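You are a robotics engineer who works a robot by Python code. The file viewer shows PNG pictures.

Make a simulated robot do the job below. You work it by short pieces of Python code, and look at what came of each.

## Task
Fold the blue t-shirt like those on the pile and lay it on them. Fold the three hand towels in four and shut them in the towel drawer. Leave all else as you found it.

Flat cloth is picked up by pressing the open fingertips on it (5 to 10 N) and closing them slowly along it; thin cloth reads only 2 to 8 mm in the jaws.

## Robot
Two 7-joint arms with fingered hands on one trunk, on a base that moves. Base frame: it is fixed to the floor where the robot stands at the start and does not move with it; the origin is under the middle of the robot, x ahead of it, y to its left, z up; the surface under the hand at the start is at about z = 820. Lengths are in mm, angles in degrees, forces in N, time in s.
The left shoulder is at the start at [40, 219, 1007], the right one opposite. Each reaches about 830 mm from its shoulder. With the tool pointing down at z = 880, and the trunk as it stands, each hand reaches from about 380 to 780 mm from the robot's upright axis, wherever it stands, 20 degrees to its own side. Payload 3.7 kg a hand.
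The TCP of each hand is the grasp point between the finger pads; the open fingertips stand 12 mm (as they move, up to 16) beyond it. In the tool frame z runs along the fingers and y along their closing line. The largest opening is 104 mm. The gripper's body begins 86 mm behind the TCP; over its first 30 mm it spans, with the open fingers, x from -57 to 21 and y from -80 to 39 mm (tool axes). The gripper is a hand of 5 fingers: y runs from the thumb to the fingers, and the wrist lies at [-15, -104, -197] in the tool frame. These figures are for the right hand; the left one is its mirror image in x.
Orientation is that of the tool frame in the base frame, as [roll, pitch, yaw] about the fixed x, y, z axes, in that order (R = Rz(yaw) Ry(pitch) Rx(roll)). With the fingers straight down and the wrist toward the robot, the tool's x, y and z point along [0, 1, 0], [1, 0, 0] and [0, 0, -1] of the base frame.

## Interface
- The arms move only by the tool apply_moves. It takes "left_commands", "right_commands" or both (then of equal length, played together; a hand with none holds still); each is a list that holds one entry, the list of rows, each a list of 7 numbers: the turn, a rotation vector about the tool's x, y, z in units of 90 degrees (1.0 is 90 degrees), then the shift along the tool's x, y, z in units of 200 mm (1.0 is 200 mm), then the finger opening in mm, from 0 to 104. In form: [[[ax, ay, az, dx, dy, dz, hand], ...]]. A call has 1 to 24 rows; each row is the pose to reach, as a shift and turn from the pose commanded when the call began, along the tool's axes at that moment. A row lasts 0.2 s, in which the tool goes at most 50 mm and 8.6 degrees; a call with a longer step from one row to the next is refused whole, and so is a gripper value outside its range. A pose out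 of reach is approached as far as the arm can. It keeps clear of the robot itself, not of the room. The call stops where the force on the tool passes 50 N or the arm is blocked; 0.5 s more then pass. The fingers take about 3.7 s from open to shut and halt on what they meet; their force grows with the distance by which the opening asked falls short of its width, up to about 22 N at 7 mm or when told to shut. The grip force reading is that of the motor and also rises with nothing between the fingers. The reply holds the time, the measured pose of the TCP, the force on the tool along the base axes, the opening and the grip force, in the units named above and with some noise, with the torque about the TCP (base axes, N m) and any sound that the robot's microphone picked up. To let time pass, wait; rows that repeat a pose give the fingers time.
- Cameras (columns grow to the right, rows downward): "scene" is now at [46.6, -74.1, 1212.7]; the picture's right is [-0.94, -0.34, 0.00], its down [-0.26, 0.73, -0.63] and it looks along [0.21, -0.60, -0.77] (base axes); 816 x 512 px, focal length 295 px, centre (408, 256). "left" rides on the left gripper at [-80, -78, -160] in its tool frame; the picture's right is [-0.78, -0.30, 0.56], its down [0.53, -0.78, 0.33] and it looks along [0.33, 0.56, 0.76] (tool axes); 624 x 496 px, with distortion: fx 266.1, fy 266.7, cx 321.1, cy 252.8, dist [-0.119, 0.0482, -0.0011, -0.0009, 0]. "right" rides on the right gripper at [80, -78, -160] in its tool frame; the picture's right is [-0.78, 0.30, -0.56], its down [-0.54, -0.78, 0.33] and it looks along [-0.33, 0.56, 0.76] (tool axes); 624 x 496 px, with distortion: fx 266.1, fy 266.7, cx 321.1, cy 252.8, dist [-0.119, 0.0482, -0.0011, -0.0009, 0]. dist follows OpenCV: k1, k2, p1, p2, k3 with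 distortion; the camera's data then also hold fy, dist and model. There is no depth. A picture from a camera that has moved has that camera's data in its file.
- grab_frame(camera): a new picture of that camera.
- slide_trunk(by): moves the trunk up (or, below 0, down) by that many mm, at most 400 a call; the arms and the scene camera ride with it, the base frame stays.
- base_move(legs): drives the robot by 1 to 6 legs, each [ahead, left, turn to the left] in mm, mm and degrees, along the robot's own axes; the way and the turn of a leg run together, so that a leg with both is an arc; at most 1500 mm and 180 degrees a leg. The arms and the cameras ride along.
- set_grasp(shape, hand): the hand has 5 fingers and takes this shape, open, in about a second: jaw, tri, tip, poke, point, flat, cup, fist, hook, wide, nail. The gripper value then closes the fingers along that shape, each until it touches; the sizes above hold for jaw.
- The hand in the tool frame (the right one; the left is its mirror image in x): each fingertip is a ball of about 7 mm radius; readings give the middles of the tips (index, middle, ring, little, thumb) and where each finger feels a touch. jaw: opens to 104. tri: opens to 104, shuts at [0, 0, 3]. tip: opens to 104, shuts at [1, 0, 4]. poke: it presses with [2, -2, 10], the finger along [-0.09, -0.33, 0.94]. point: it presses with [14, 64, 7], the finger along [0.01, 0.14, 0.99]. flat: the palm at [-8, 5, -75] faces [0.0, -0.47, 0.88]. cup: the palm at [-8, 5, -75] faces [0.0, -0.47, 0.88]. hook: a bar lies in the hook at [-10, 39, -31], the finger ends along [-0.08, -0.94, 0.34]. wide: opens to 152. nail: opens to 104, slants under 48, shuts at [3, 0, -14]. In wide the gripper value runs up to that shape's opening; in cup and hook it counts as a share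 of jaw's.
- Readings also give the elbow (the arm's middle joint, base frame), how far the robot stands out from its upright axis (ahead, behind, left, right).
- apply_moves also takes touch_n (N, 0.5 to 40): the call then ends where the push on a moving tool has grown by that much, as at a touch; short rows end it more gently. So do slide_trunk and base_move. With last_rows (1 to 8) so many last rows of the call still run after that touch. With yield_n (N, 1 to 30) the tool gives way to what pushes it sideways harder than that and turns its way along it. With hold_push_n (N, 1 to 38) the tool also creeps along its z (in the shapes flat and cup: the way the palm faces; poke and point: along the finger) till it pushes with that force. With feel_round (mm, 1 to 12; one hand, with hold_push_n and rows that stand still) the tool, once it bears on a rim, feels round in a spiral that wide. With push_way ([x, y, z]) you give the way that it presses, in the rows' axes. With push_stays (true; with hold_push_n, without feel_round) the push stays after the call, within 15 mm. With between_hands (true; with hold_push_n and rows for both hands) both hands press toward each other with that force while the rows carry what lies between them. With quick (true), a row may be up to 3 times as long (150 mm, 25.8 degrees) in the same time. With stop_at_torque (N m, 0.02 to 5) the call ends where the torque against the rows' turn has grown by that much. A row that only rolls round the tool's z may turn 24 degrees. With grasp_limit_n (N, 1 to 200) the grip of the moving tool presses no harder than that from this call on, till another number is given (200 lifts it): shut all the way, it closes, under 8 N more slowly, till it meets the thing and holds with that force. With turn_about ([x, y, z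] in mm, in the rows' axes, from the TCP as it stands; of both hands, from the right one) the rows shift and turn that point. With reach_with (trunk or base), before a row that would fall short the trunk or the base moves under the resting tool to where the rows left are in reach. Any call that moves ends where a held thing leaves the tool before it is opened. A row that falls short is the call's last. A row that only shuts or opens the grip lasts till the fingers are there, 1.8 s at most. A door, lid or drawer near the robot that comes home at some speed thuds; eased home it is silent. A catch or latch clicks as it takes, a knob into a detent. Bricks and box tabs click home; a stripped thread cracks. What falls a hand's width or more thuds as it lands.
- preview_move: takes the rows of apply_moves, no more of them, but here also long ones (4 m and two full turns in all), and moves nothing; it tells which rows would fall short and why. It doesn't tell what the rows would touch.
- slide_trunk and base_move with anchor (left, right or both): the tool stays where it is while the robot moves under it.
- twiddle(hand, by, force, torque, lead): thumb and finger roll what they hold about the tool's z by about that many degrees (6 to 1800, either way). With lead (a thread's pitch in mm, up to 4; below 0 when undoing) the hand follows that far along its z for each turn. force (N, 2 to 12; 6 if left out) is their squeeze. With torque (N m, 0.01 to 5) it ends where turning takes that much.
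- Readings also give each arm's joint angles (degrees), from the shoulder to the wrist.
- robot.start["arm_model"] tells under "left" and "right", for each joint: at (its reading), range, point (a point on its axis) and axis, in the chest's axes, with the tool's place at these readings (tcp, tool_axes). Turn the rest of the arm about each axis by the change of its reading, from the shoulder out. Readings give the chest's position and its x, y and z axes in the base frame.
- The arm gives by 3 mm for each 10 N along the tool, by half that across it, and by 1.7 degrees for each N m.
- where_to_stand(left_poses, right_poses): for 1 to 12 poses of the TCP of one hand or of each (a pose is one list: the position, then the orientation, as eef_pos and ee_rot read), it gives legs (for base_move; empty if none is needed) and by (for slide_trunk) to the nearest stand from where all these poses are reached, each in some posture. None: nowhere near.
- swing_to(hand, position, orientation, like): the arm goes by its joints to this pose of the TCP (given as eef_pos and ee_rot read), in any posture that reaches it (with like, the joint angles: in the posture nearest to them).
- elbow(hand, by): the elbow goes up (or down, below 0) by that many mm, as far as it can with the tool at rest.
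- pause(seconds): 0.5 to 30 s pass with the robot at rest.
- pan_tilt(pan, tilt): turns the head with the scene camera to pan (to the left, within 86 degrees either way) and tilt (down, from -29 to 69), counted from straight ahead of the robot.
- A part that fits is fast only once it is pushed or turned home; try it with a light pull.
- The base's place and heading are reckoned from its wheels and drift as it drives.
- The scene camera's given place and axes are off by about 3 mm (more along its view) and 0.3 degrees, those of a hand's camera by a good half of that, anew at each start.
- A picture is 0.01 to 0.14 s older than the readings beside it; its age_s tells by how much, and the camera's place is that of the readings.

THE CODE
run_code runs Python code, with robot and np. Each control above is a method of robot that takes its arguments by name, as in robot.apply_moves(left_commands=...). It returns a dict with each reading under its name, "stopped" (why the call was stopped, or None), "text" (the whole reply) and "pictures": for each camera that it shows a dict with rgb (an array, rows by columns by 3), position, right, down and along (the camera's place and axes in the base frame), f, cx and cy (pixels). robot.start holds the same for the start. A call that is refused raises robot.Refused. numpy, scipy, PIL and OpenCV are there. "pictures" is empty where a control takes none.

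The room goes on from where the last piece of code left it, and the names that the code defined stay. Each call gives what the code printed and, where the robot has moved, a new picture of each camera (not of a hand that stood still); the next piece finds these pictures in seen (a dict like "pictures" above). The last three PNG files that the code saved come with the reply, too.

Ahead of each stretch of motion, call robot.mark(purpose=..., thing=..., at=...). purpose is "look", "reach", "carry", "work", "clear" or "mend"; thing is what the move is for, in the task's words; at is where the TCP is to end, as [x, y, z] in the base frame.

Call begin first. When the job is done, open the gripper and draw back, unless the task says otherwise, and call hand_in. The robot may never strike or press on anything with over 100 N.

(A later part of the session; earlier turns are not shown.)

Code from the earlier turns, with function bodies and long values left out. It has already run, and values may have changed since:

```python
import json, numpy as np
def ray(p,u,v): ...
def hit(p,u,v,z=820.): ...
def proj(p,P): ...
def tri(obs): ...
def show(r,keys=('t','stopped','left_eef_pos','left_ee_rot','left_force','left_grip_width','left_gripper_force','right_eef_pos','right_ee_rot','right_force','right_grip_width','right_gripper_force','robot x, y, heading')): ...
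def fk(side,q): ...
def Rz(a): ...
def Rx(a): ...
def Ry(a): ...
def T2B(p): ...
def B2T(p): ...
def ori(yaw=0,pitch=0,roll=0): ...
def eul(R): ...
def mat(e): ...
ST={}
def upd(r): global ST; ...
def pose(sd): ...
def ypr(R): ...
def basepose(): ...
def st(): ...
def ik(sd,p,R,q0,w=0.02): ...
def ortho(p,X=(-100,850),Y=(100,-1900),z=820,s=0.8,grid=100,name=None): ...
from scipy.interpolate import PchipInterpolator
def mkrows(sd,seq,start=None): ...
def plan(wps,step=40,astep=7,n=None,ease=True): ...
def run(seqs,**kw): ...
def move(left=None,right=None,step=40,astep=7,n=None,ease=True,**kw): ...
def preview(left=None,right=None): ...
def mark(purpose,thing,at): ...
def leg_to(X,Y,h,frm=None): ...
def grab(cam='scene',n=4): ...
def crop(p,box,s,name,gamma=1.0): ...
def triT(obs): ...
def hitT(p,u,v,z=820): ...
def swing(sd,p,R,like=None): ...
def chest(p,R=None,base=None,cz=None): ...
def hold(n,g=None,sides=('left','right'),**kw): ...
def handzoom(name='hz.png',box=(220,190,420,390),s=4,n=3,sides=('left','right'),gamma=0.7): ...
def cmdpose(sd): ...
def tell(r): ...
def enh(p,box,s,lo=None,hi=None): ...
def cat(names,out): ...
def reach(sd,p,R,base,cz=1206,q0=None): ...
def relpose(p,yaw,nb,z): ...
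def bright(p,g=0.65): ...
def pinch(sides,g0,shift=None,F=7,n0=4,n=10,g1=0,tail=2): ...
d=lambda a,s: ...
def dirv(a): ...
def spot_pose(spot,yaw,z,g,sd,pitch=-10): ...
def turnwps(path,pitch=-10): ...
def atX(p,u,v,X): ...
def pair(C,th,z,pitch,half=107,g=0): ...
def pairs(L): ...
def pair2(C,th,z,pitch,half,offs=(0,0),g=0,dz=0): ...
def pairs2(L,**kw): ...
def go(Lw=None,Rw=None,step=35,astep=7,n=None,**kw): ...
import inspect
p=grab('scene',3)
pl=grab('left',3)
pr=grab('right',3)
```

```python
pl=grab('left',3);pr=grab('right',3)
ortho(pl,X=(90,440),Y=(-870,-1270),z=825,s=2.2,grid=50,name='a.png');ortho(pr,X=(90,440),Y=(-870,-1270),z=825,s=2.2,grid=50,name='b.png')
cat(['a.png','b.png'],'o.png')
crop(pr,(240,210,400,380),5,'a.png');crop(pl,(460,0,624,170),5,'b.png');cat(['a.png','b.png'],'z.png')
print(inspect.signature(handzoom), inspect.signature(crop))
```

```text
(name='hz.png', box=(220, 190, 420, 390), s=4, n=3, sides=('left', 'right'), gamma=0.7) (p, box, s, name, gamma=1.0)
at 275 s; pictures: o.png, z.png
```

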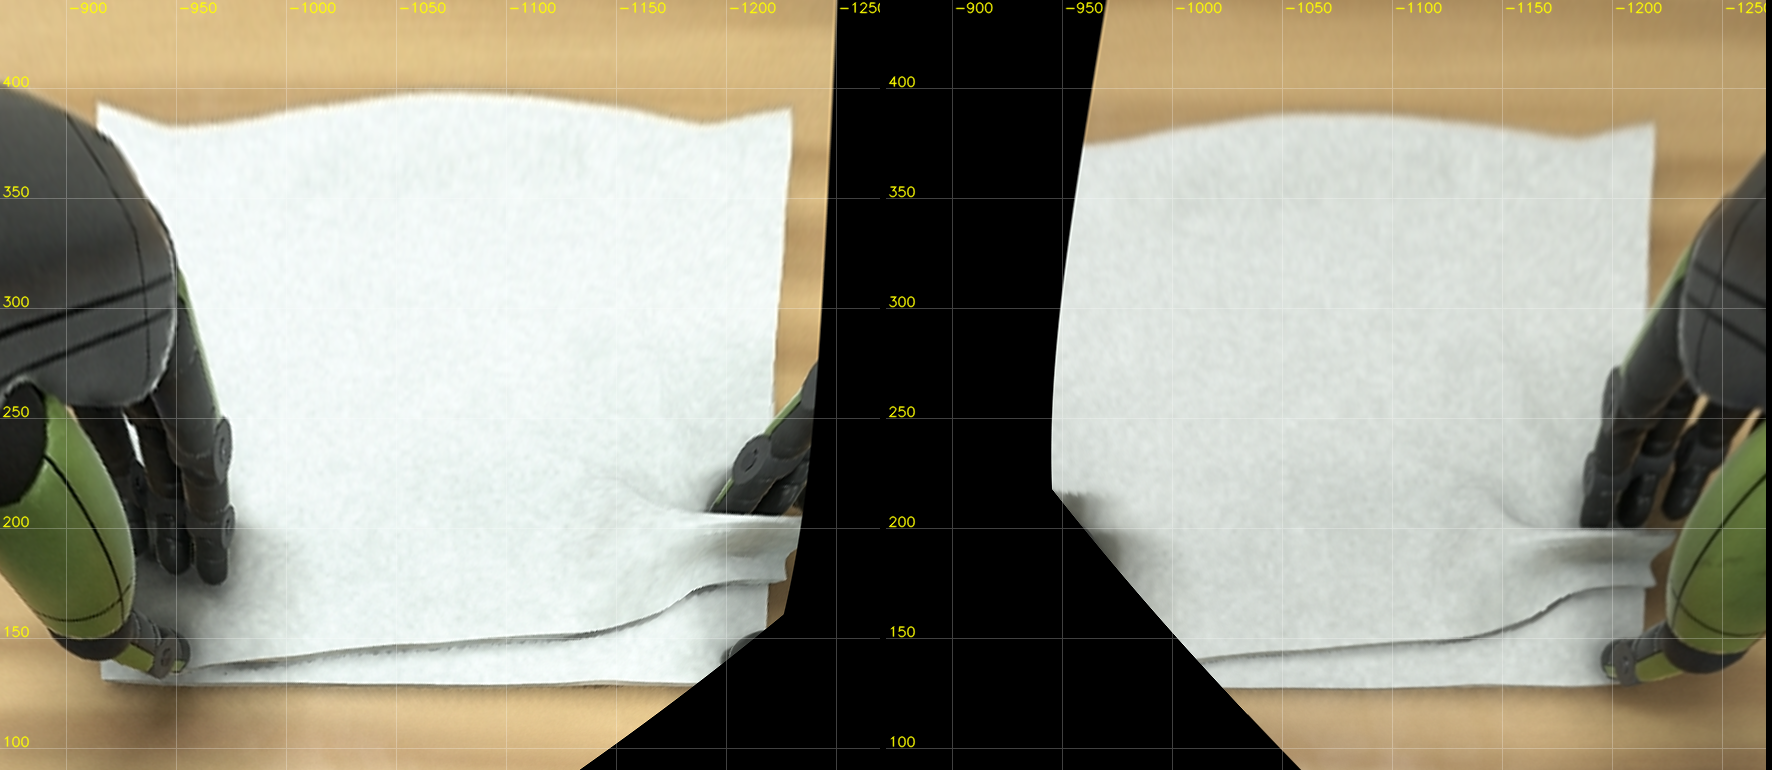

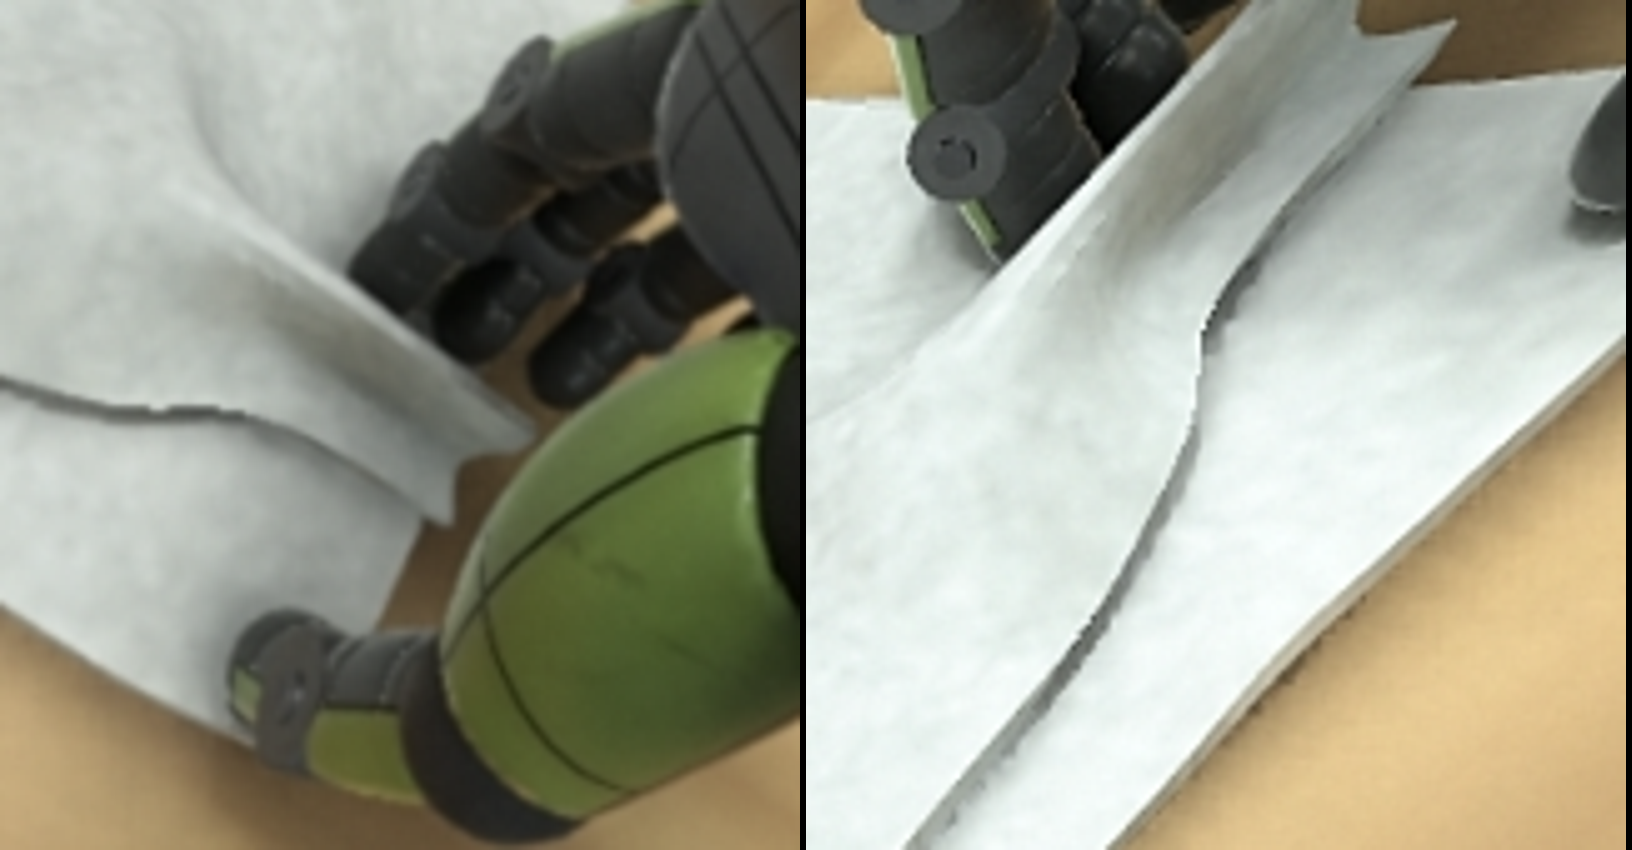

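```python
mark('work','white hand towel',(85,-1192,842))
r=go(None,[((168,-1197,840.5),ori(4,0),52),((130,-1192,841),ori(4,2),45),((92,-1192,842),ori(4,4),40)],step=10)
pl=grab('left',3);pr=grab('right',3)
ortho(pl,X=(90,440),Y=(-870,-1270),z=825,s=2.2,grid=50,name='a.png');ortho(pr,X=(90,440),Y=(-870,-1270),z=825,s=2.2,grid=50,name='b.png')
cat(['a.png','b.png'],'o.png'); st()
```

```text
t 277.1 stop None base [ -331.4 -1082.1    -0.1] chest z 1207.9
  left [ 157.2 -958.6  840.6] [-16.2  -0.    0.2] F [-0.  -0.2  2.3] w 24.2 gf 0.0 jaw q [40, 38, -58, 108, 29, -69, 43] elb [-118.5 -682.7 1016.1]
  right [   91.1 -1191.6   841.3] [4.  3.9 0. ] F [0.4 0.1 0.5] w 40.9 gf 0.1 jaw q [26, 34, -55, 122, 7, -84, 58] elb [ -160.5 -1468.8   969. ]
at 277 s; pictures: scene, right, o.png
```

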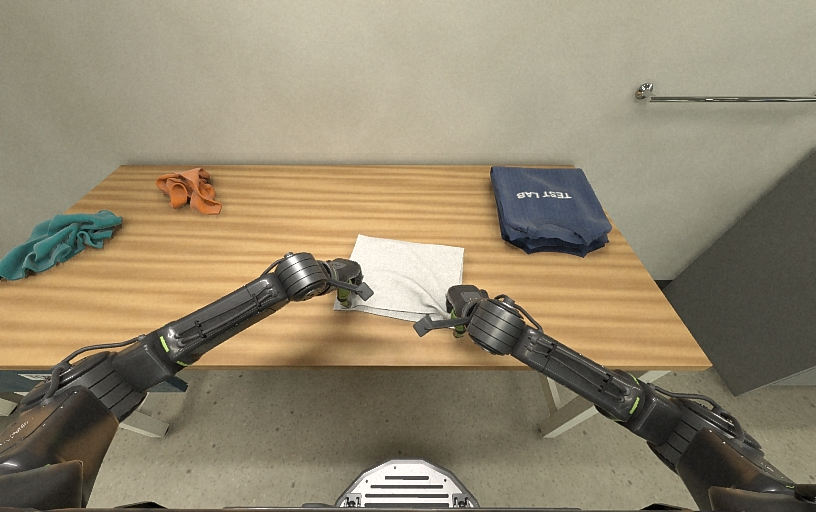

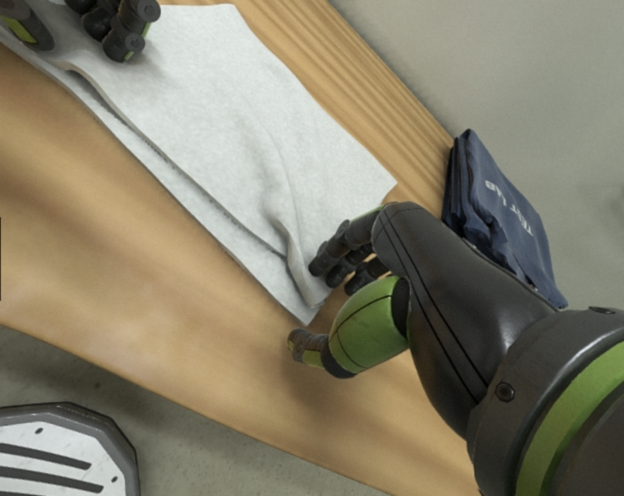

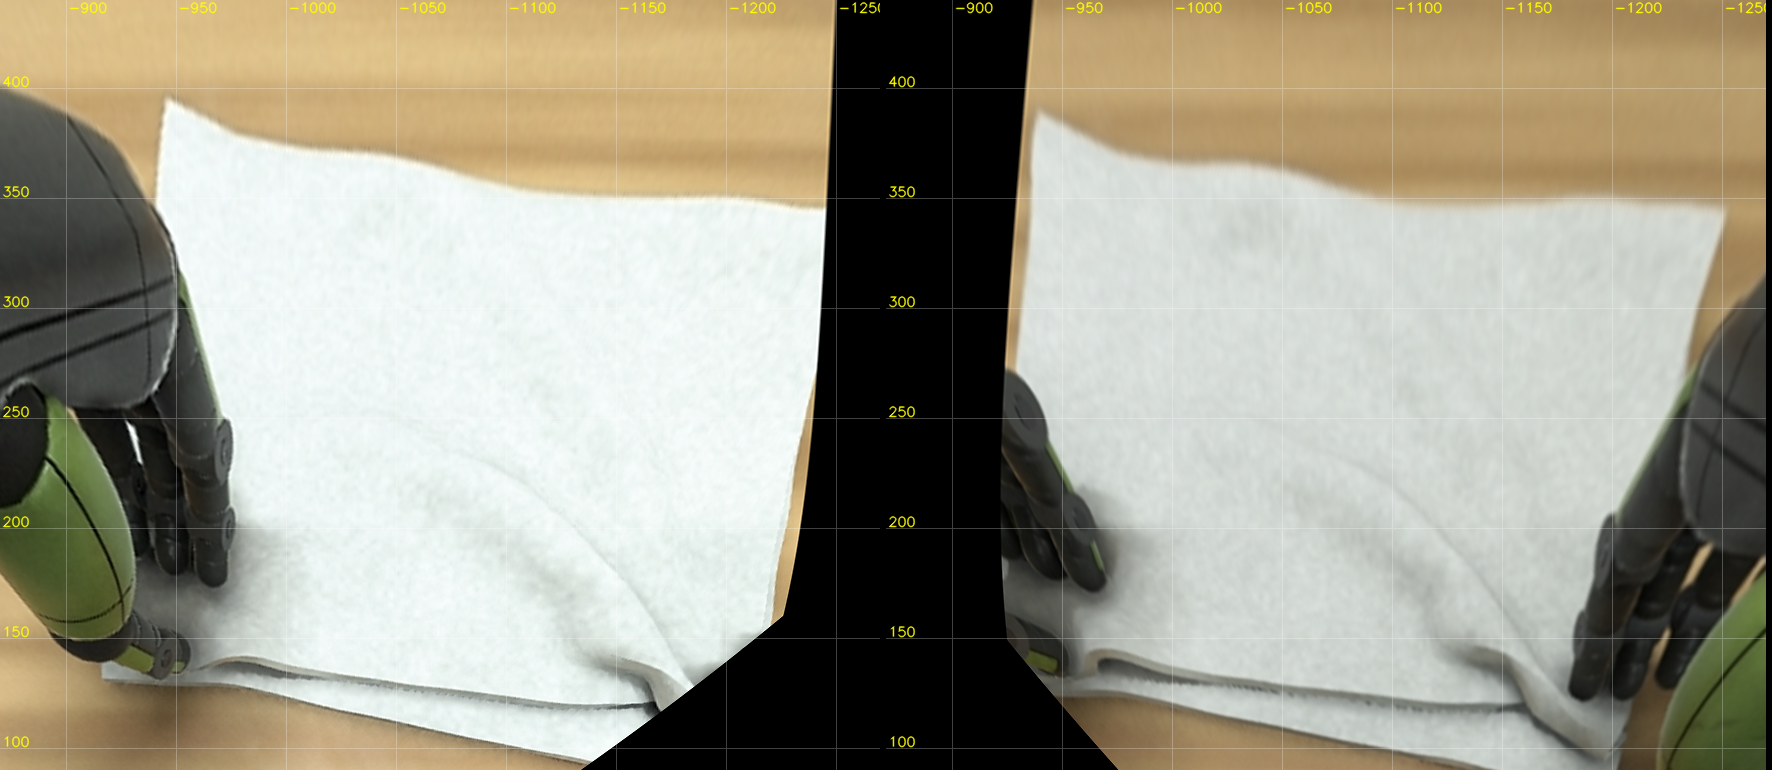

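```python
pr=grab('right',4);p=grab('scene',4)
crop(pr,(230,180,390,340),6,'a.png');crop(p,(400,270,480,350),12,'b.png');cat(['a.png','b.png'],'z.png')
ortho(pr,X=(40,420),Y=(-880,-1290),z=825,s=2.4,grid=50,name='o.png')
```

```text
at 277 s; pictures: z.png, o.png
```

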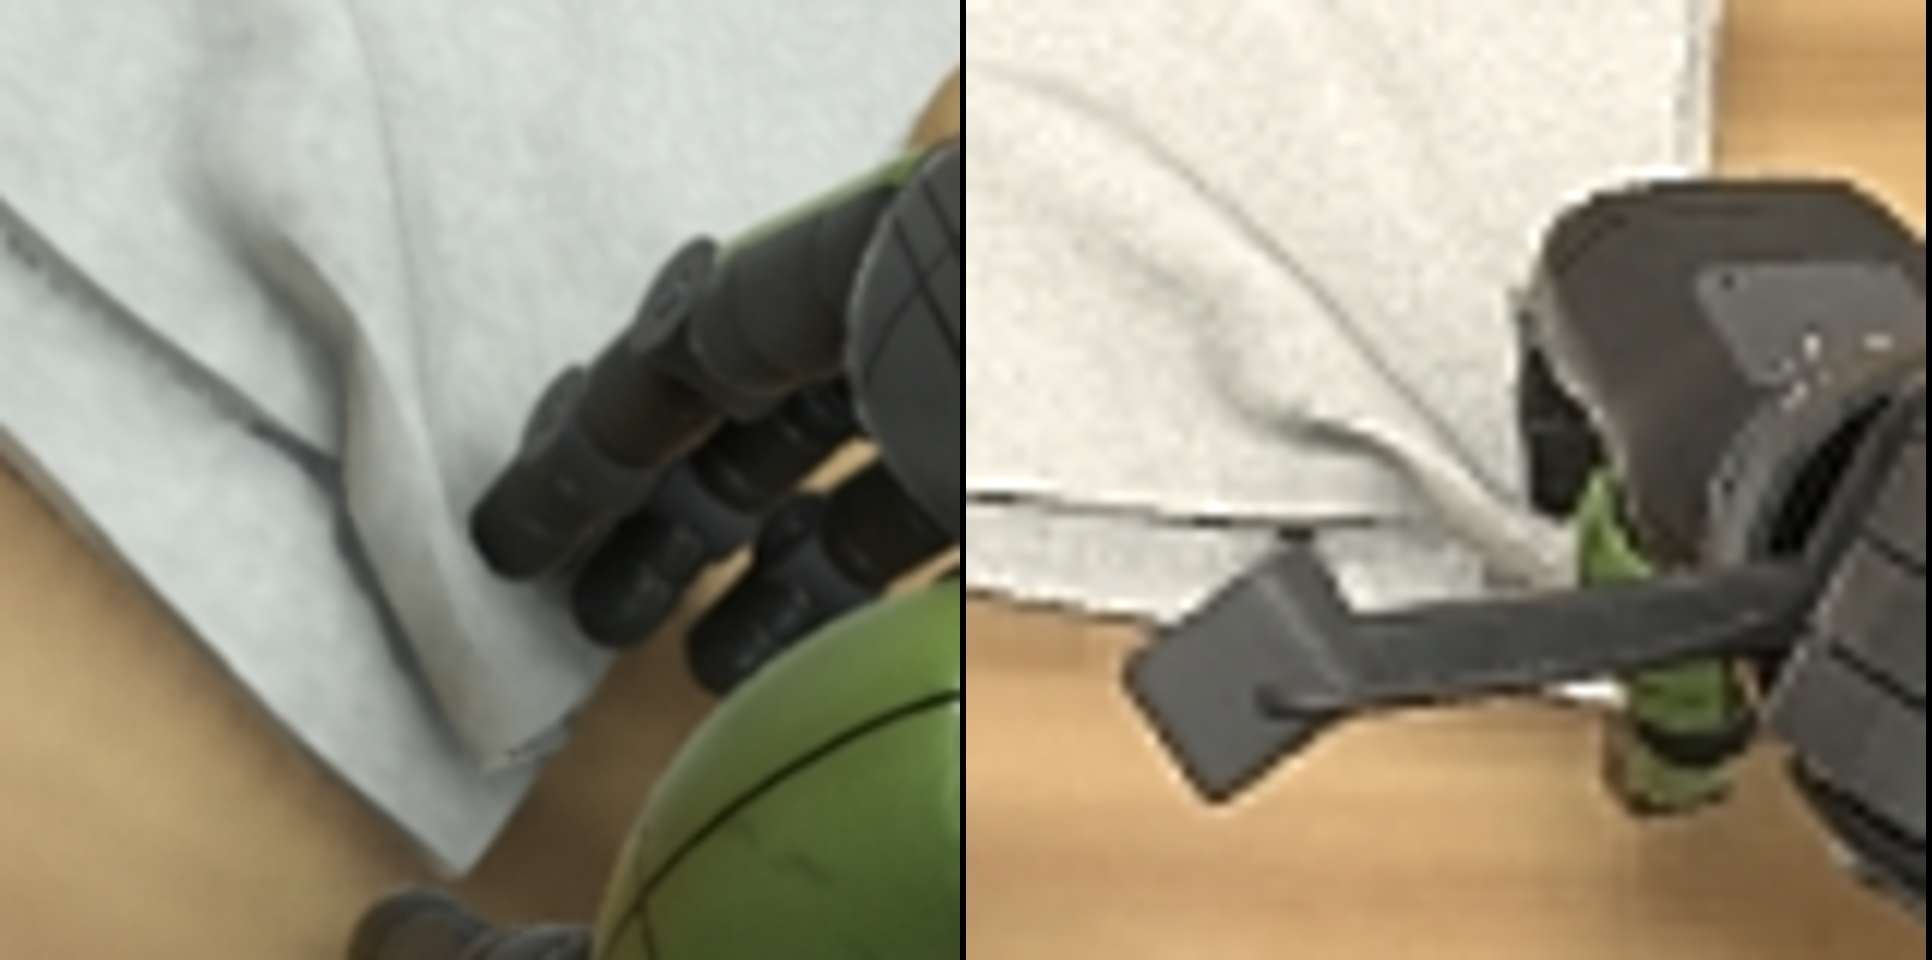

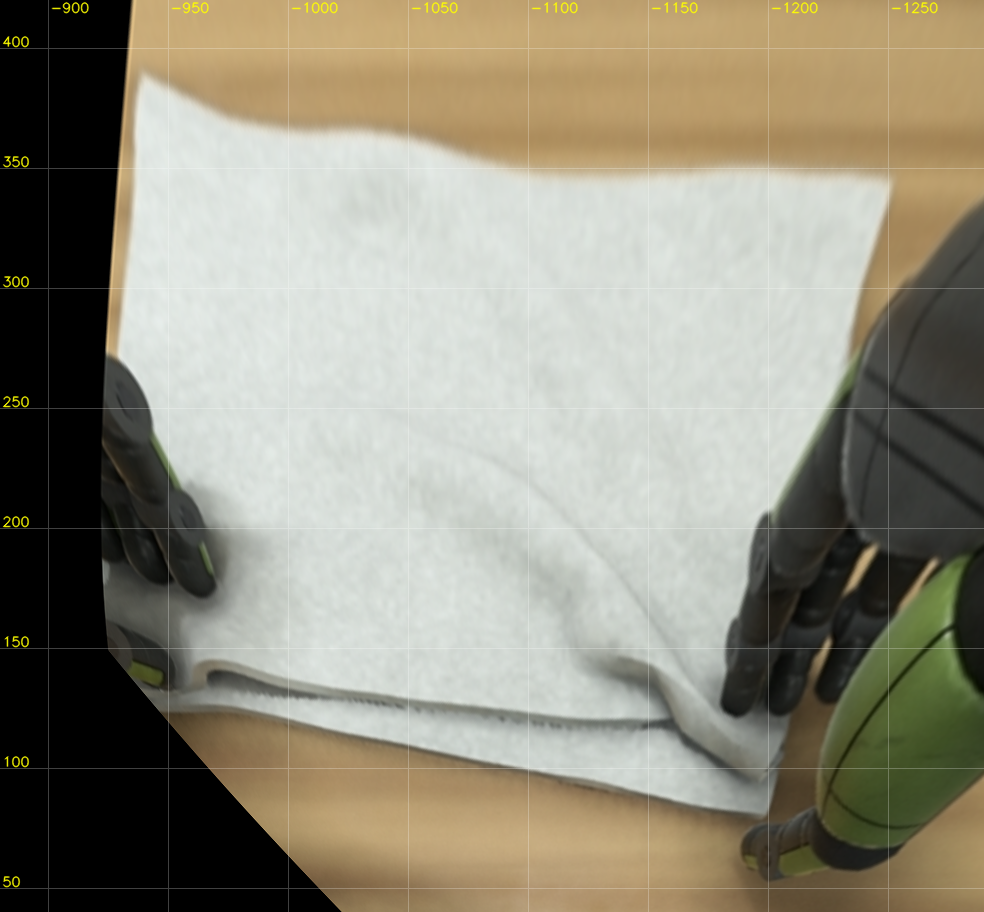

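```python
def pk_spots(C,a,uvs): return [np.array(C,float)+u*dirv(a)[:2]+v*dirv(a+90)[:2] for u,v in uvs]
def pk_poses(C,a,uvs,yo,z=(843,839),g=30):
    S=pk_spots(C,a,uvs)
    return spot_pose(S[0],a+yo[0],z[0],g,'left'),spot_pose(S[1],a+yo[1],z[1],g,'right')
uvs=[(85,55),(-55,-110)]
path=[((234,-1077),-8.5),((215,-1085),25),((185,-1100),60),((150,-1135),90),((115,-1205),90),((88,-1335),90)]
for yo in [(-65,-15),(-55,-25),(-75,-25),(-60,-35)]:
    print(yo)
    for C,a in path:
        L,R=pk_poses(C,a,uvs,yo)
        camL=L[0]+L[1]@np.array([-80,-78,-160.]);camR=R[0]+R[1]@np.array([80,-78,-160.])
        wL=L[0]+L[1]@np.array([15,-104,-197.]);wR=R[0]+R[1]@np.array([-15,-104,-197.])
        print(C,a,reach('left',L[0],L[1],basepose()),reach('right',R[0],R[1],basepose()),np.linalg.norm(camL-camR).round(),np.linalg.norm(camL-wR).round(),np.linalg.norm(wL-camR).round())
```

```text
(-65, -15)
(234, -1077) -8.5 ([72, -6, -24, 8, 47, -68, -71], np.float64(13.6), np.float64(1.0), array([345., 179., -78.])) ([33, 13, -45, 99, 8, -103, 65], np.float64(0.0), np.float64(0.0), array([ 223., -277., -252.])) 126.0 224.0 226.0
(215, -1085) 25 ([50, 16, -45, 68, 46, -73, -8], np.float64(0.0), np.float64(0.0), array([ 286.,  295., -186.])) ([39, 25, -44, 93, 30, -82, 32], np.float64(0.0), np.float64(0.0), array([ 237., -337., -217.])) 126.0 224.0 226.0
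(185, -1100) 60 ([37, 20, -47, 99, 22, -90, 43], np.float64(0.0), np.float64(0.0), array([ 234.,  313., -233.])) ([48, 22, -43, 73, 52, -74, -16], np.float64(0.0), np.float64(0.0), array([ 270., -324., -189.])) 126.0 224.0 226.0
(150, -1135) 90 ([28, 5, -51, 106, -2, -113, 72], np.float64(0.0), np.float64(0.0), array([ 200.,  233., -274.])) ([54, 14, -38, 53, 60, -81, -56], np.float64(0.1), np.float64(0.0), array([ 300., -283., -168.])) 126.0 224.0 226.0
(115, -1205) 90 ([47, 4, -77, 101, 22, -113, 103], np.float64(0.2), np.float64(0.0), array([ 276.,  222., -211.])) ([48, 26, -36, 67, 65, -83, -56], np.float64(0.1), np.float64(0.0), array([ 264., -346., -183.])) 126.0 224.0 226.0
(88, -1335) 90 ([41, -21, -74, 77, 7, -112, 99], np.float64(0.1), np.float64(0.0), array([ 233.,   89., -215.])) ([43, 38, -27, 65, 71, -87, -70], np.float64(0.1), np.float64(0.0), array([ 226., -405., -175.])) 126.0 224.0 226.0
(-55, -25)
(234, -1077) -8.5 ([71, -6, -27, 10, 47, -65, -60], np.float64(2.7), np.float64(0.2), array([343., 179., -85.])) ([33, 10, -44, 97, 4, -107, 73], np.float64(0.0), np.float64(0.0), array([ 225., -258., -254.])) 93.0 194.0 195.0
(215, -1085) 25 ([49, 16, -46, 72, 40, -74, 5], np.float64(0.0), np.float64(0.0), array([ 283.,  295., -190.])) ([39, 22, -44, 93, 24, -86, 41], np.float64(0.0), np.float64(0.0), array([ 238., -324., -223.])) 93.0 194.0 195.0
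(185, -1100) 60 ([37, 17, -46, 98, 17, -94, 51], np.float64(0.0), np.float64(0.0), array([ 234.,  297., -239.])) ([47, 23, -44, 76, 46, -73, -2], np.float64(0.0), np.float64(0.0), array([ 266., -326., -193.])) 93.0 194.0 195.0
(150, -1135) 90 ([47, 12, -72, 103, 23, -113, 105], np.float64(0.1), np.float64(0.0), array([ 274.,  270., -209.])) ([52, 16, -40, 60, 58, -77, -43], np.float64(0.1), np.float64(0.0), array([ 291., -295., -177.])) 93.0 194.0 195.0
(115, -1205) 90 ([55, 2, -84, 98, 32, -113, 120], np.float64(0.1), np.float64(0.0), array([ 301.,  213., -181.])) ([45, 28, -37, 72, 63, -80, -44], np.float64(0.1), np.float64(0.0), array([ 254., -357., -187.])) 93.0 194.0 195.0
(88, -1335) 90 ([57, -21, -88, 73, 34, -109, 123], np.float64(2.7), np.float64(0.2), array([ 281.,   88., -158.])) ([40, 40, -27, 71, 71, -83, -58], np.float64(0.1), np.float64(0.0), array([ 212., -415., -179.])) 93.0 194.0 195.0
(-75, -25)
(234, -1077) -8.5 ([73, -6, -24, 8, 48, -72, -81], np.float64(25.1), np.float64(1.9), array([345., 180., -76.])) ([33, 10, -44, 97, 4, -107, 73], np.float64(0.0), np.float64(0.0), array([ 225., -258., -254.])) 128.0 228.0 222.0
(215, -1085) 25 ([51, 15, -43, 64, 51, -74, -21], np.float64(0.1), np.float64(0.0), array([ 291.,  291., -181.])) ([39, 22, -44, 93, 24, -86, 41], np.float64(0.0), np.float64(0.0), array([ 238., -324., -223.])) 128.0 228.0 222.0
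(185, -1100) 60 ([38, 22, -47, 98, 28, -85, 33], np.float64(0.0), np.float64(0.0), array([ 235.,  327., -226.])) ([47, 23, -44, 76, 46, -73, -2], np.float64(0.0), np.float64(0.0), array([ 266., -326., -193.])) 128.0 228.0 222.0
(150, -1135) 90 ([28, 9, -51, 109, 3, -109, 66], np.float64(0.0), np.float64(0.0), array([ 201.,  252., -272.])) ([52, 16, -40, 60, 58, -77, -43], np.float64(0.1), np.float64(0.0), array([ 291., -295., -177.])) 128.0 228.0 222.0
(115, -1205) 90 ([27, -2, -58, 105, -4, -112, 70], np.float64(0.0), np.float64(0.0), array([ 195.,  194., -276.])) ([45, 28, -37, 72, 63, -80, -44], np.float64(0.1), np.float64(0.0), array([ 254., -357., -187.])) 128.0 228.0 222.0
(88, -1335) 90 ([32, -21, -67, 82, -6, -110, 80], np.float64(0.0), np.float64(0.0), array([ 198.,   90., -242.])) ([40, 40, -27, 71, 71, -83, -58], np.float64(0.1), np.float64(0.0), array([ 212., -415., -179.])) 128.0 228.0 222.0
(-60, -35)
(234, -1077) -8.5 ([72, -6, -25, 9, 47, -67, -66], np.float64(8.0), np.float64(0.6), array([344., 178., -80.])) ([34, 6, -43, 93, 0, -111, 80], np.float64(0.0), np.float64(0.0), array([ 228., -240., -254.])) 88.0 187.0 188.0
(215, -1085) 25 ([50, 16, -45, 70, 43, -73, -1], np.float64(0.0), np.float64(0.0), array([ 284.,  295., -188.])) ([38, 19, -43, 92, 19, -91, 50], np.float64(0.0), np.float64(0.0), array([ 239., -309., -229.])) 88.0 187.0 188.0
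(185, -1100) 60 ([37, 18, -47, 98, 20, -92, 47], np.float64(0.0), np.float64(0.0), array([ 234.,  305., -236.])) ([46, 22, -44, 79, 40, -75, 10], np.float64(0.0), np.float64(0.0), array([ 263., -324., -198.])) 88.0 187.0 188.0
(150, -1135) 90 ([41, 12, -66, 105, 16, -113, 94], np.float64(0.1), np.float64(0.0), array([ 253.,  267., -230.])) ([50, 18, -42, 65, 55, -75, -29], np.float64(0.1), np.float64(0.0), array([ 283., -305., -183.])) 88.0 187.0 188.0
(115, -1205) 90 ([52, 3, -81, 100, 27, -113, 112], np.float64(0.1), np.float64(0.0), array([ 291.,  218., -194.])) ([44, 30, -39, 77, 60, -76, -31], np.float64(0.0), np.float64(0.0), array([ 245., -366., -190.])) 88.0 187.0 188.0
(88, -1335) 90 ([48, -21, -80, 75, 19, -112, 110], np.float64(0.3), np.float64(0.0), array([ 255.,   88., -191.])) ([37, 42, -28, 76, 69, -78, -46], np.float64(0.0), np.float64(0.0), array([ 199., -424., -180.])) 88.0 187.0 188.0
at 277 s; pictures: none, as the robot has not moved
```

```python
def th_pose(spot,yaw,z,g=50,pitch=15):
    R=ori(yaw,pitch); off=R@np.array([0,-(g/2+8),2.])
    return (np.array([spot[0]-off[0],spot[1]-off[1],z]),R,g)
def pk_th(C,a,uvs,yaws,z=(848,843)):
    S=pk_spots(C,a,uvs)
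    return th_pose(S[0],yaws[0],z[0]),th_pose(S[1],yaws[1],z[1])
uvs=[(88,55),(-50,-115)]
path=[((234,-1077),-8.5,(-32,18)),((222,-1085),16,(-30,22)),((205,-1095),41,(-28,26)),((180,-1110),66,(-24,28)),((150,-1140),90,(-22,28)),((115,-1205),90,(-25,24)),((88,-1335),90,(-34,14))]
for C,a,yw in path:
    L,R=pk_th(C,a,uvs,yw)
    camL=L[0]+L[1]@np.array([-80,-78,-160.]);camR=R[0]+R[1]@np.array([80,-78,-160.])
    wL=L[0]+L[1]@np.array([15,-104,-197.]);wR=R[0]+R[1]@np.array([-15,-104,-197.])
    print(C,a,reach('left',L[0],L[1],basepose())[:2],reach('right',R[0],R[1],basepose())[:2],np.linalg.norm(camL-camR).round(),np.linalg.norm(camL-wR).round(),np.linalg.norm(wL-camR).round())
L,R=pk_th(*path[0][:2],uvs,path[0][2],z=(852,847))
mark('reach','white hand towel',L[0])
pL=pose('left')[0];pR=pose('right')[0]
r=go([(pL+[3,0,22],ori(-18,3),30),((pL+L[0])/2*[1,1,0]+[0,0,885],ori(-25,10),42),(L[0]+[-5,0,18],L[1],50),L],
     [(pR+[3,0,24],ori(6,7),44),((pR+R[0])/2*[1,1,0]+[0,0,882],ori(12,12),48),(R[0]+[-3,0,18],R[1],50),R],step=28)
if r:
    p=grab('scene',3); ortho(p,X=(0,500),Y=(-800,-1350),s=1.8,grid=50,name='o.png'); st()
```

```text
(234, -1077) -8.5 ([52, 7, -44, 50, 43, -39, -8], np.float64(0.1)) ([26, 28, -44, 104, 12, -57, 33], np.float64(0.0)) 170.0 237.0 248.0
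(222, -1085) 16 ([46, 16, -46, 68, 38, -43, 4], np.float64(0.1)) ([31, 30, -43, 95, 24, -50, 23], np.float64(0.0)) 156.0 247.0 255.0
(205, -1095) 41 ([38, 23, -46, 86, 29, -48, 16], np.float64(0.0)) ([37, 28, -44, 85, 34, -45, 12], np.float64(0.0)) 154.0 256.0 256.0
(180, -1110) 66 ([29, 26, -46, 103, 16, -57, 29], np.float64(0.0)) ([41, 24, -44, 78, 38, -44, 6], np.float64(0.0)) 159.0 253.0 247.0
(150, -1140) 90 ([22, 22, -51, 114, 2, -66, 38], np.float64(0.0)) ([41, 23, -45, 77, 36, -44, 8], np.float64(0.0)) 179.0 246.0 235.0
(115, -1205) 90 ([22, 14, -58, 113, -5, -71, 40], np.float64(0.0)) ([34, 34, -42, 89, 36, -45, 13], np.float64(0.0)) 182.0 243.0 233.0
(88, -1335) 90 ([27, -3, -68, 98, -8, -69, 41], np.float64(0.0)) ([25, 49, -34, 93, 41, -39, 15], np.float64(0.0)) 194.0 239.0 229.0
t 280.0 stop None base [ -331.4 -1082.1    -0.1] chest z 1206.6
  left [  356.2 -1050.8   851.7] [-31.8  15.    0.1] F [-0.1  0.  -0.1] w 49.3 gf 0.0 jaw q [57, 12, -59, 53, 51, -35, 1] elb [ -23.1 -815.  1046.9]
  right [  198.2 -1174.2   846.8] [18.  15.1 -0.1] F [0.1 0.  0.2] w 48.7 gf 0.1 jaw q [35, 33, -56, 105, 12, -57, 45] elb [ -125.8 -1465.1   988.2]
at 280 s; pictures: scene, right, left, o.png
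```

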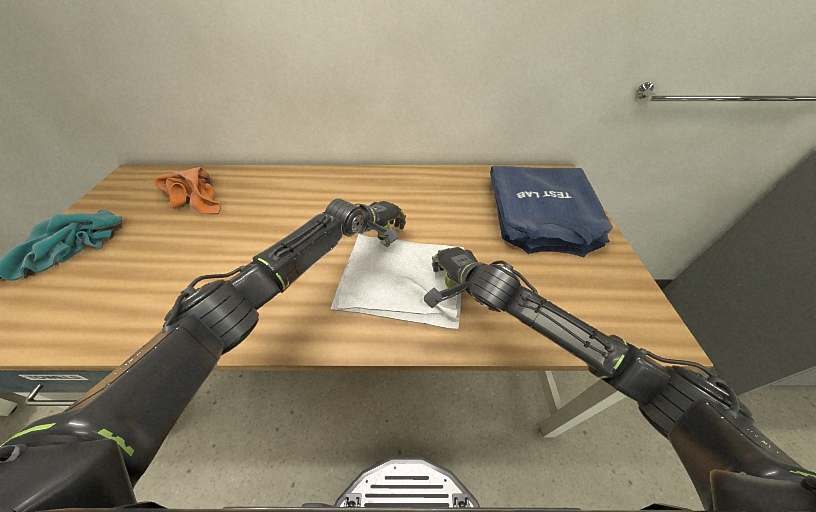

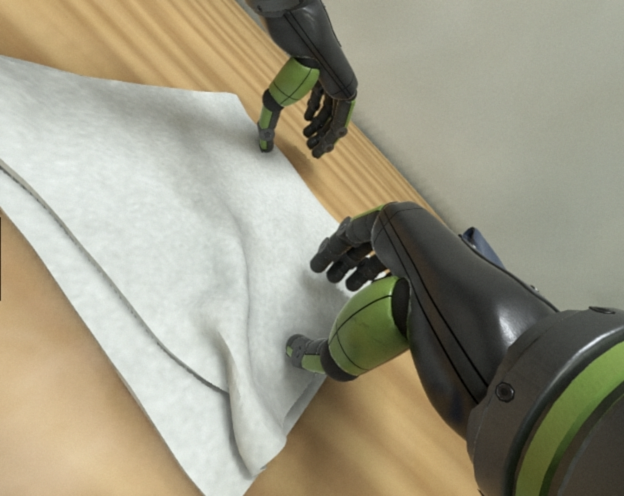

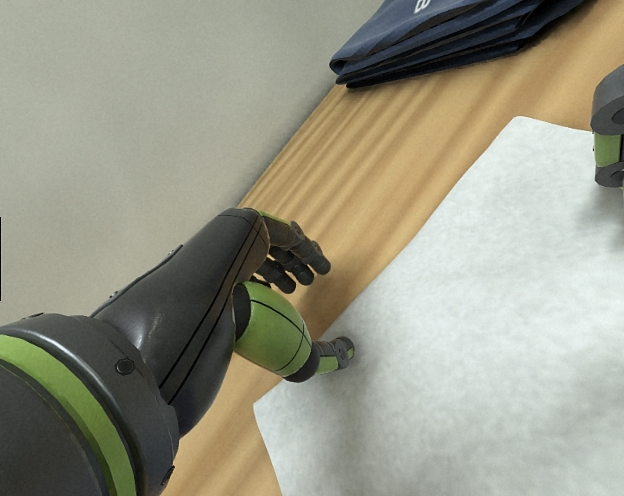

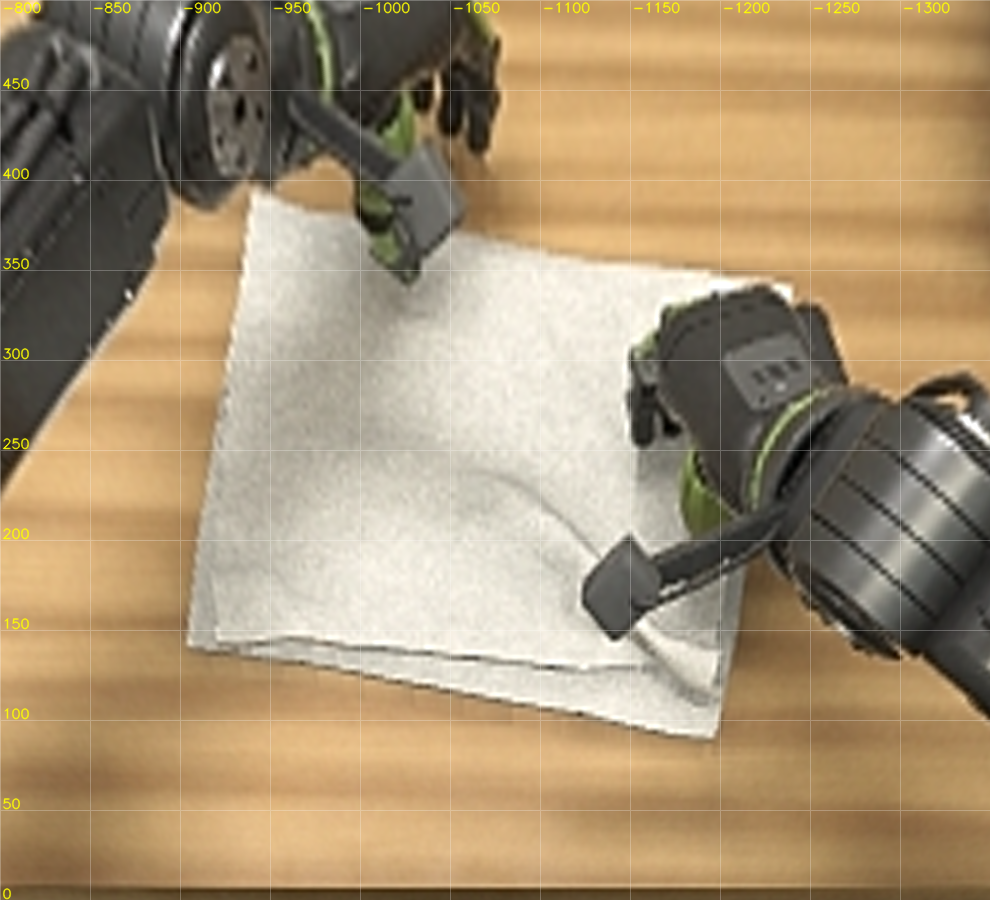

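```python
def pk_seq(path,uvs,N,z):
    """rigid slide of the packet through path [(C,a,yaws)], thumbs on uvs"""
    P=np.array([[*C,a,*yw] for C,a,yw in path],float)
    d=[np.hypot(np.linalg.norm(P[i+1,:2]-P[i,:2]),np.radians(P[i+1,2]-P[i,2])*120) for i in range(len(P)-1)]
    t=np.r_[0,np.cumsum(d)]; v=np.ones(N);v[0]=v[-1]=0.45;v[1]=v[-2]=0.85;u=np.cumsum(v)/v.sum()
    Q=PchipInterpolator(t,P)(np.clip(u*t[-1],0,t[-1]))
    S=[pk_th(q[:2],q[2],uvs,q[3:5],z) for q in Q]
    return {'left':[s[0] for s in S],'right':[s[1] for s in S]}
def press(F=4,sides=('left','right'),n0=3):
    r=hold(n0,sides=sides,hold_push_n=F)
    for k in range(4):
        if all(ST[sd+'_force'][2]>F*0.6 for sd in sides): break
        r=hold(2,sides=sides,hold_push_n=F)
    print('pressed',[(sd,pose(sd)[0],ST[sd+'_force']) for sd in sides])
mark('work','white hand towel',pk_th(*path[4][:2],uvs,path[4][2])[0][0])
press(4)
z=(cmdpose('left')[0][2],cmdpose('right')[0][2]);print(z)
r=run(pk_seq(path[:5],uvs,16,z),hold_push_n=4)
p=grab('scene',3); ortho(p,X=(-100,450),Y=(-850,-1500),s=1.6,grid=50,name='o.png'); st()
```

```text
pressed [('left', array([  357.3, -1052.1,   849.3]), [-0.4, 1.2, 4.1]), ('right', array([  198.6, -1174.1,   843.3]), [-0.1, -0.7, 3.8])]
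(np.float64(848.0652617094396), np.float64(842.1976027201559))
t 285.4 stop None base [ -336.4 -1084.      0.3] chest z 1206.7
  left [  127.5 -1062.9   848.2] [-22.3  15.1  -0. ] F [ 3.5  2.4 12. ] w 54.6 gf 0.0 jaw q [24, 24, -53, 114, 3, -65, 40] elb [-160.6 -750.1  943.1]
  right [  293.3 -1174.5   842.9] [27.9 14.8  0.1] F [-0.3 -0.5  1.8] w 49.0 gf 0.0 jaw q [49, 28, -61, 78, 38, -39, 21] elb [  -66.1 -1439.1  1027.1]
at 285 s; pictures: scene, right, left, o.png
```

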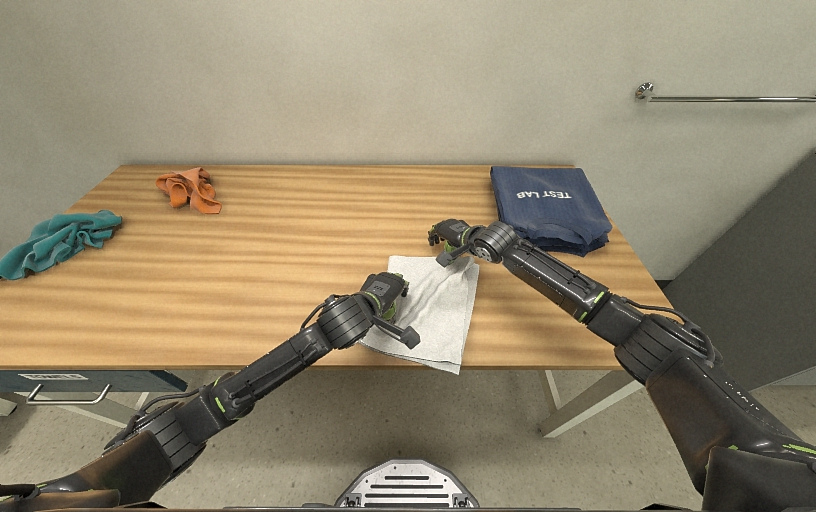

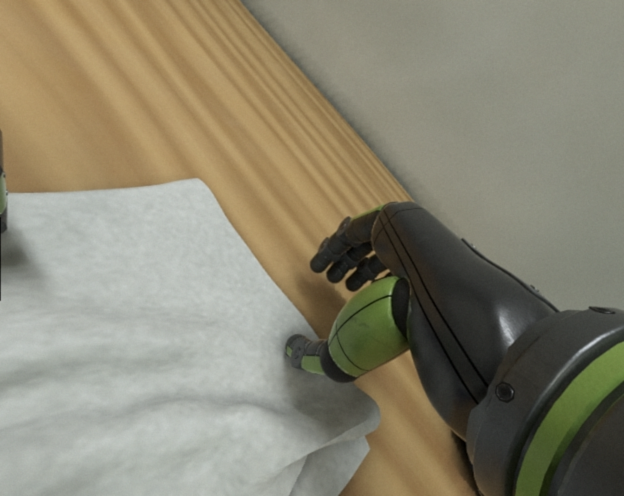

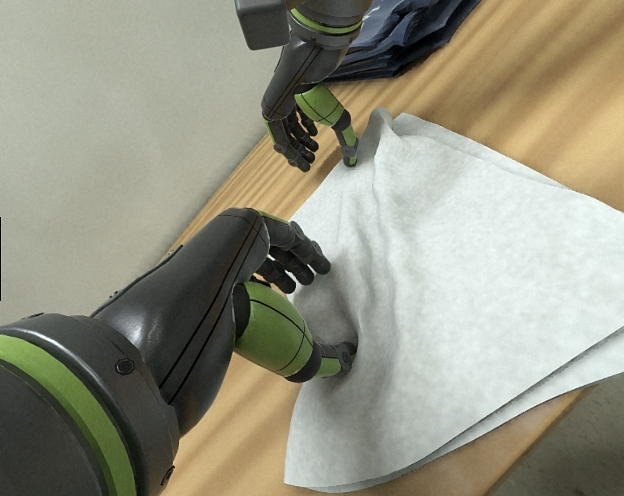

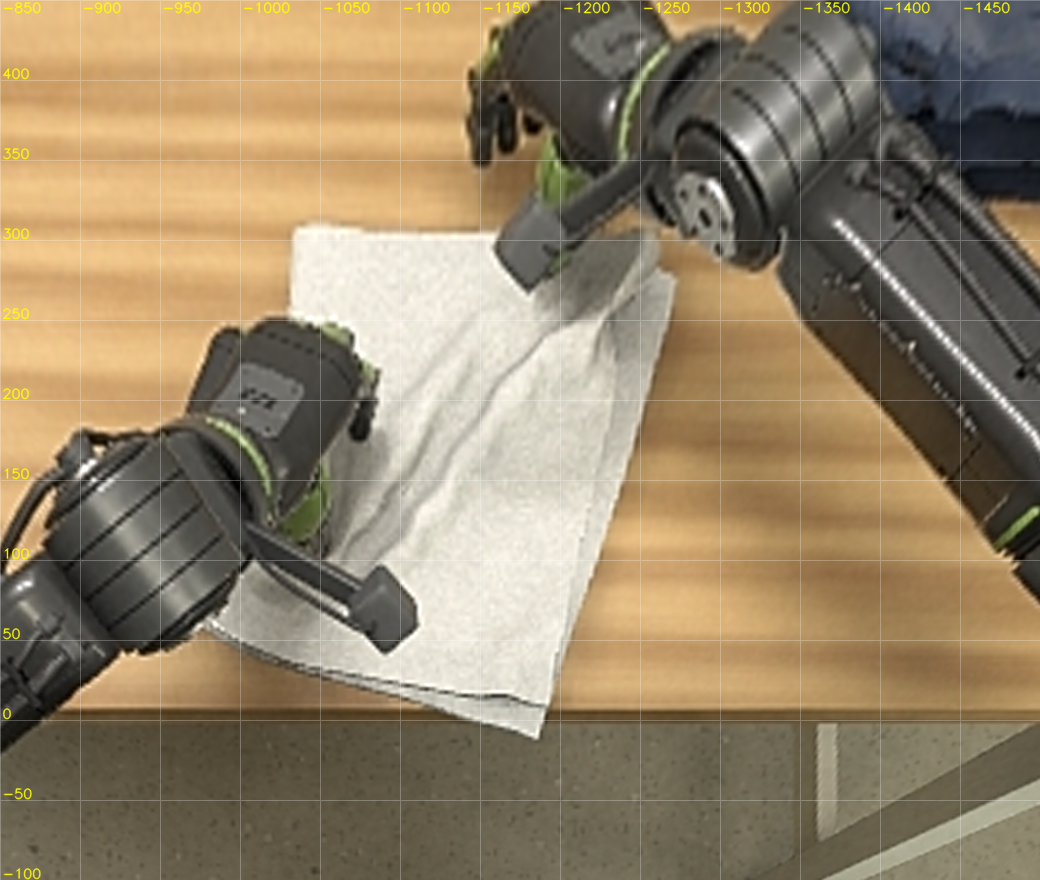

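```python
pL=pose('left')[0];pR=pose('right')[0]
mark('reach','white hand towel',(120,-985,915))
r=go([(pL+[0,0,25],ori(-22,14),50),((130,-1010,910),ori(-28,5),40),((135,-975,930),ori(-32,-2),30)],
     [(pR+[0,0,25],ori(28,14),50),((220,-1195,915),ori(20,5),40),((130,-1215,930),ori(12,-2),30)],step=28)
if r:
    p=grab('scene',3); ortho(p,X=(-100,400),Y=(-850,-1400),s=1.8,grid=50,name='s.png'); st()
    pl=grab('left',3);pr=grab('right',3)
    ortho(pl,X=(-50,350),Y=(-920,-1320),z=825,s=2.2,grid=50,name='a.png');ortho(pr,X=(-50,350),Y=(-920,-1320),z=825,s=2.2,grid=50,name='b.png')
    cat(['a.png','b.png'],'o.png')
```

```text
t 288.3 stop None base [ -336.3 -1084.1     0.3] chest z 1207.1
  left [ 132.4 -974.9  925.6] [-31.6  -1.8  -0. ] F [-0.1  0.2 -0.6] w 29.4 gf 0.0 jaw q [40, 35, -44, 116, 43, -82, 23] elb [-107.8 -694.1 1013.9]
  right [  129.5 -1214.7   928.3] [12.  -1.7 -0.1] F [-0.   0.1  0.3] w 31.0 gf 0.0 jaw q [49, 41, -57, 120, 37, -85, 52] elb [  -94.7 -1501.4  1053. ]
at 288 s; pictures: scene, right, left, s.png, o.png
```

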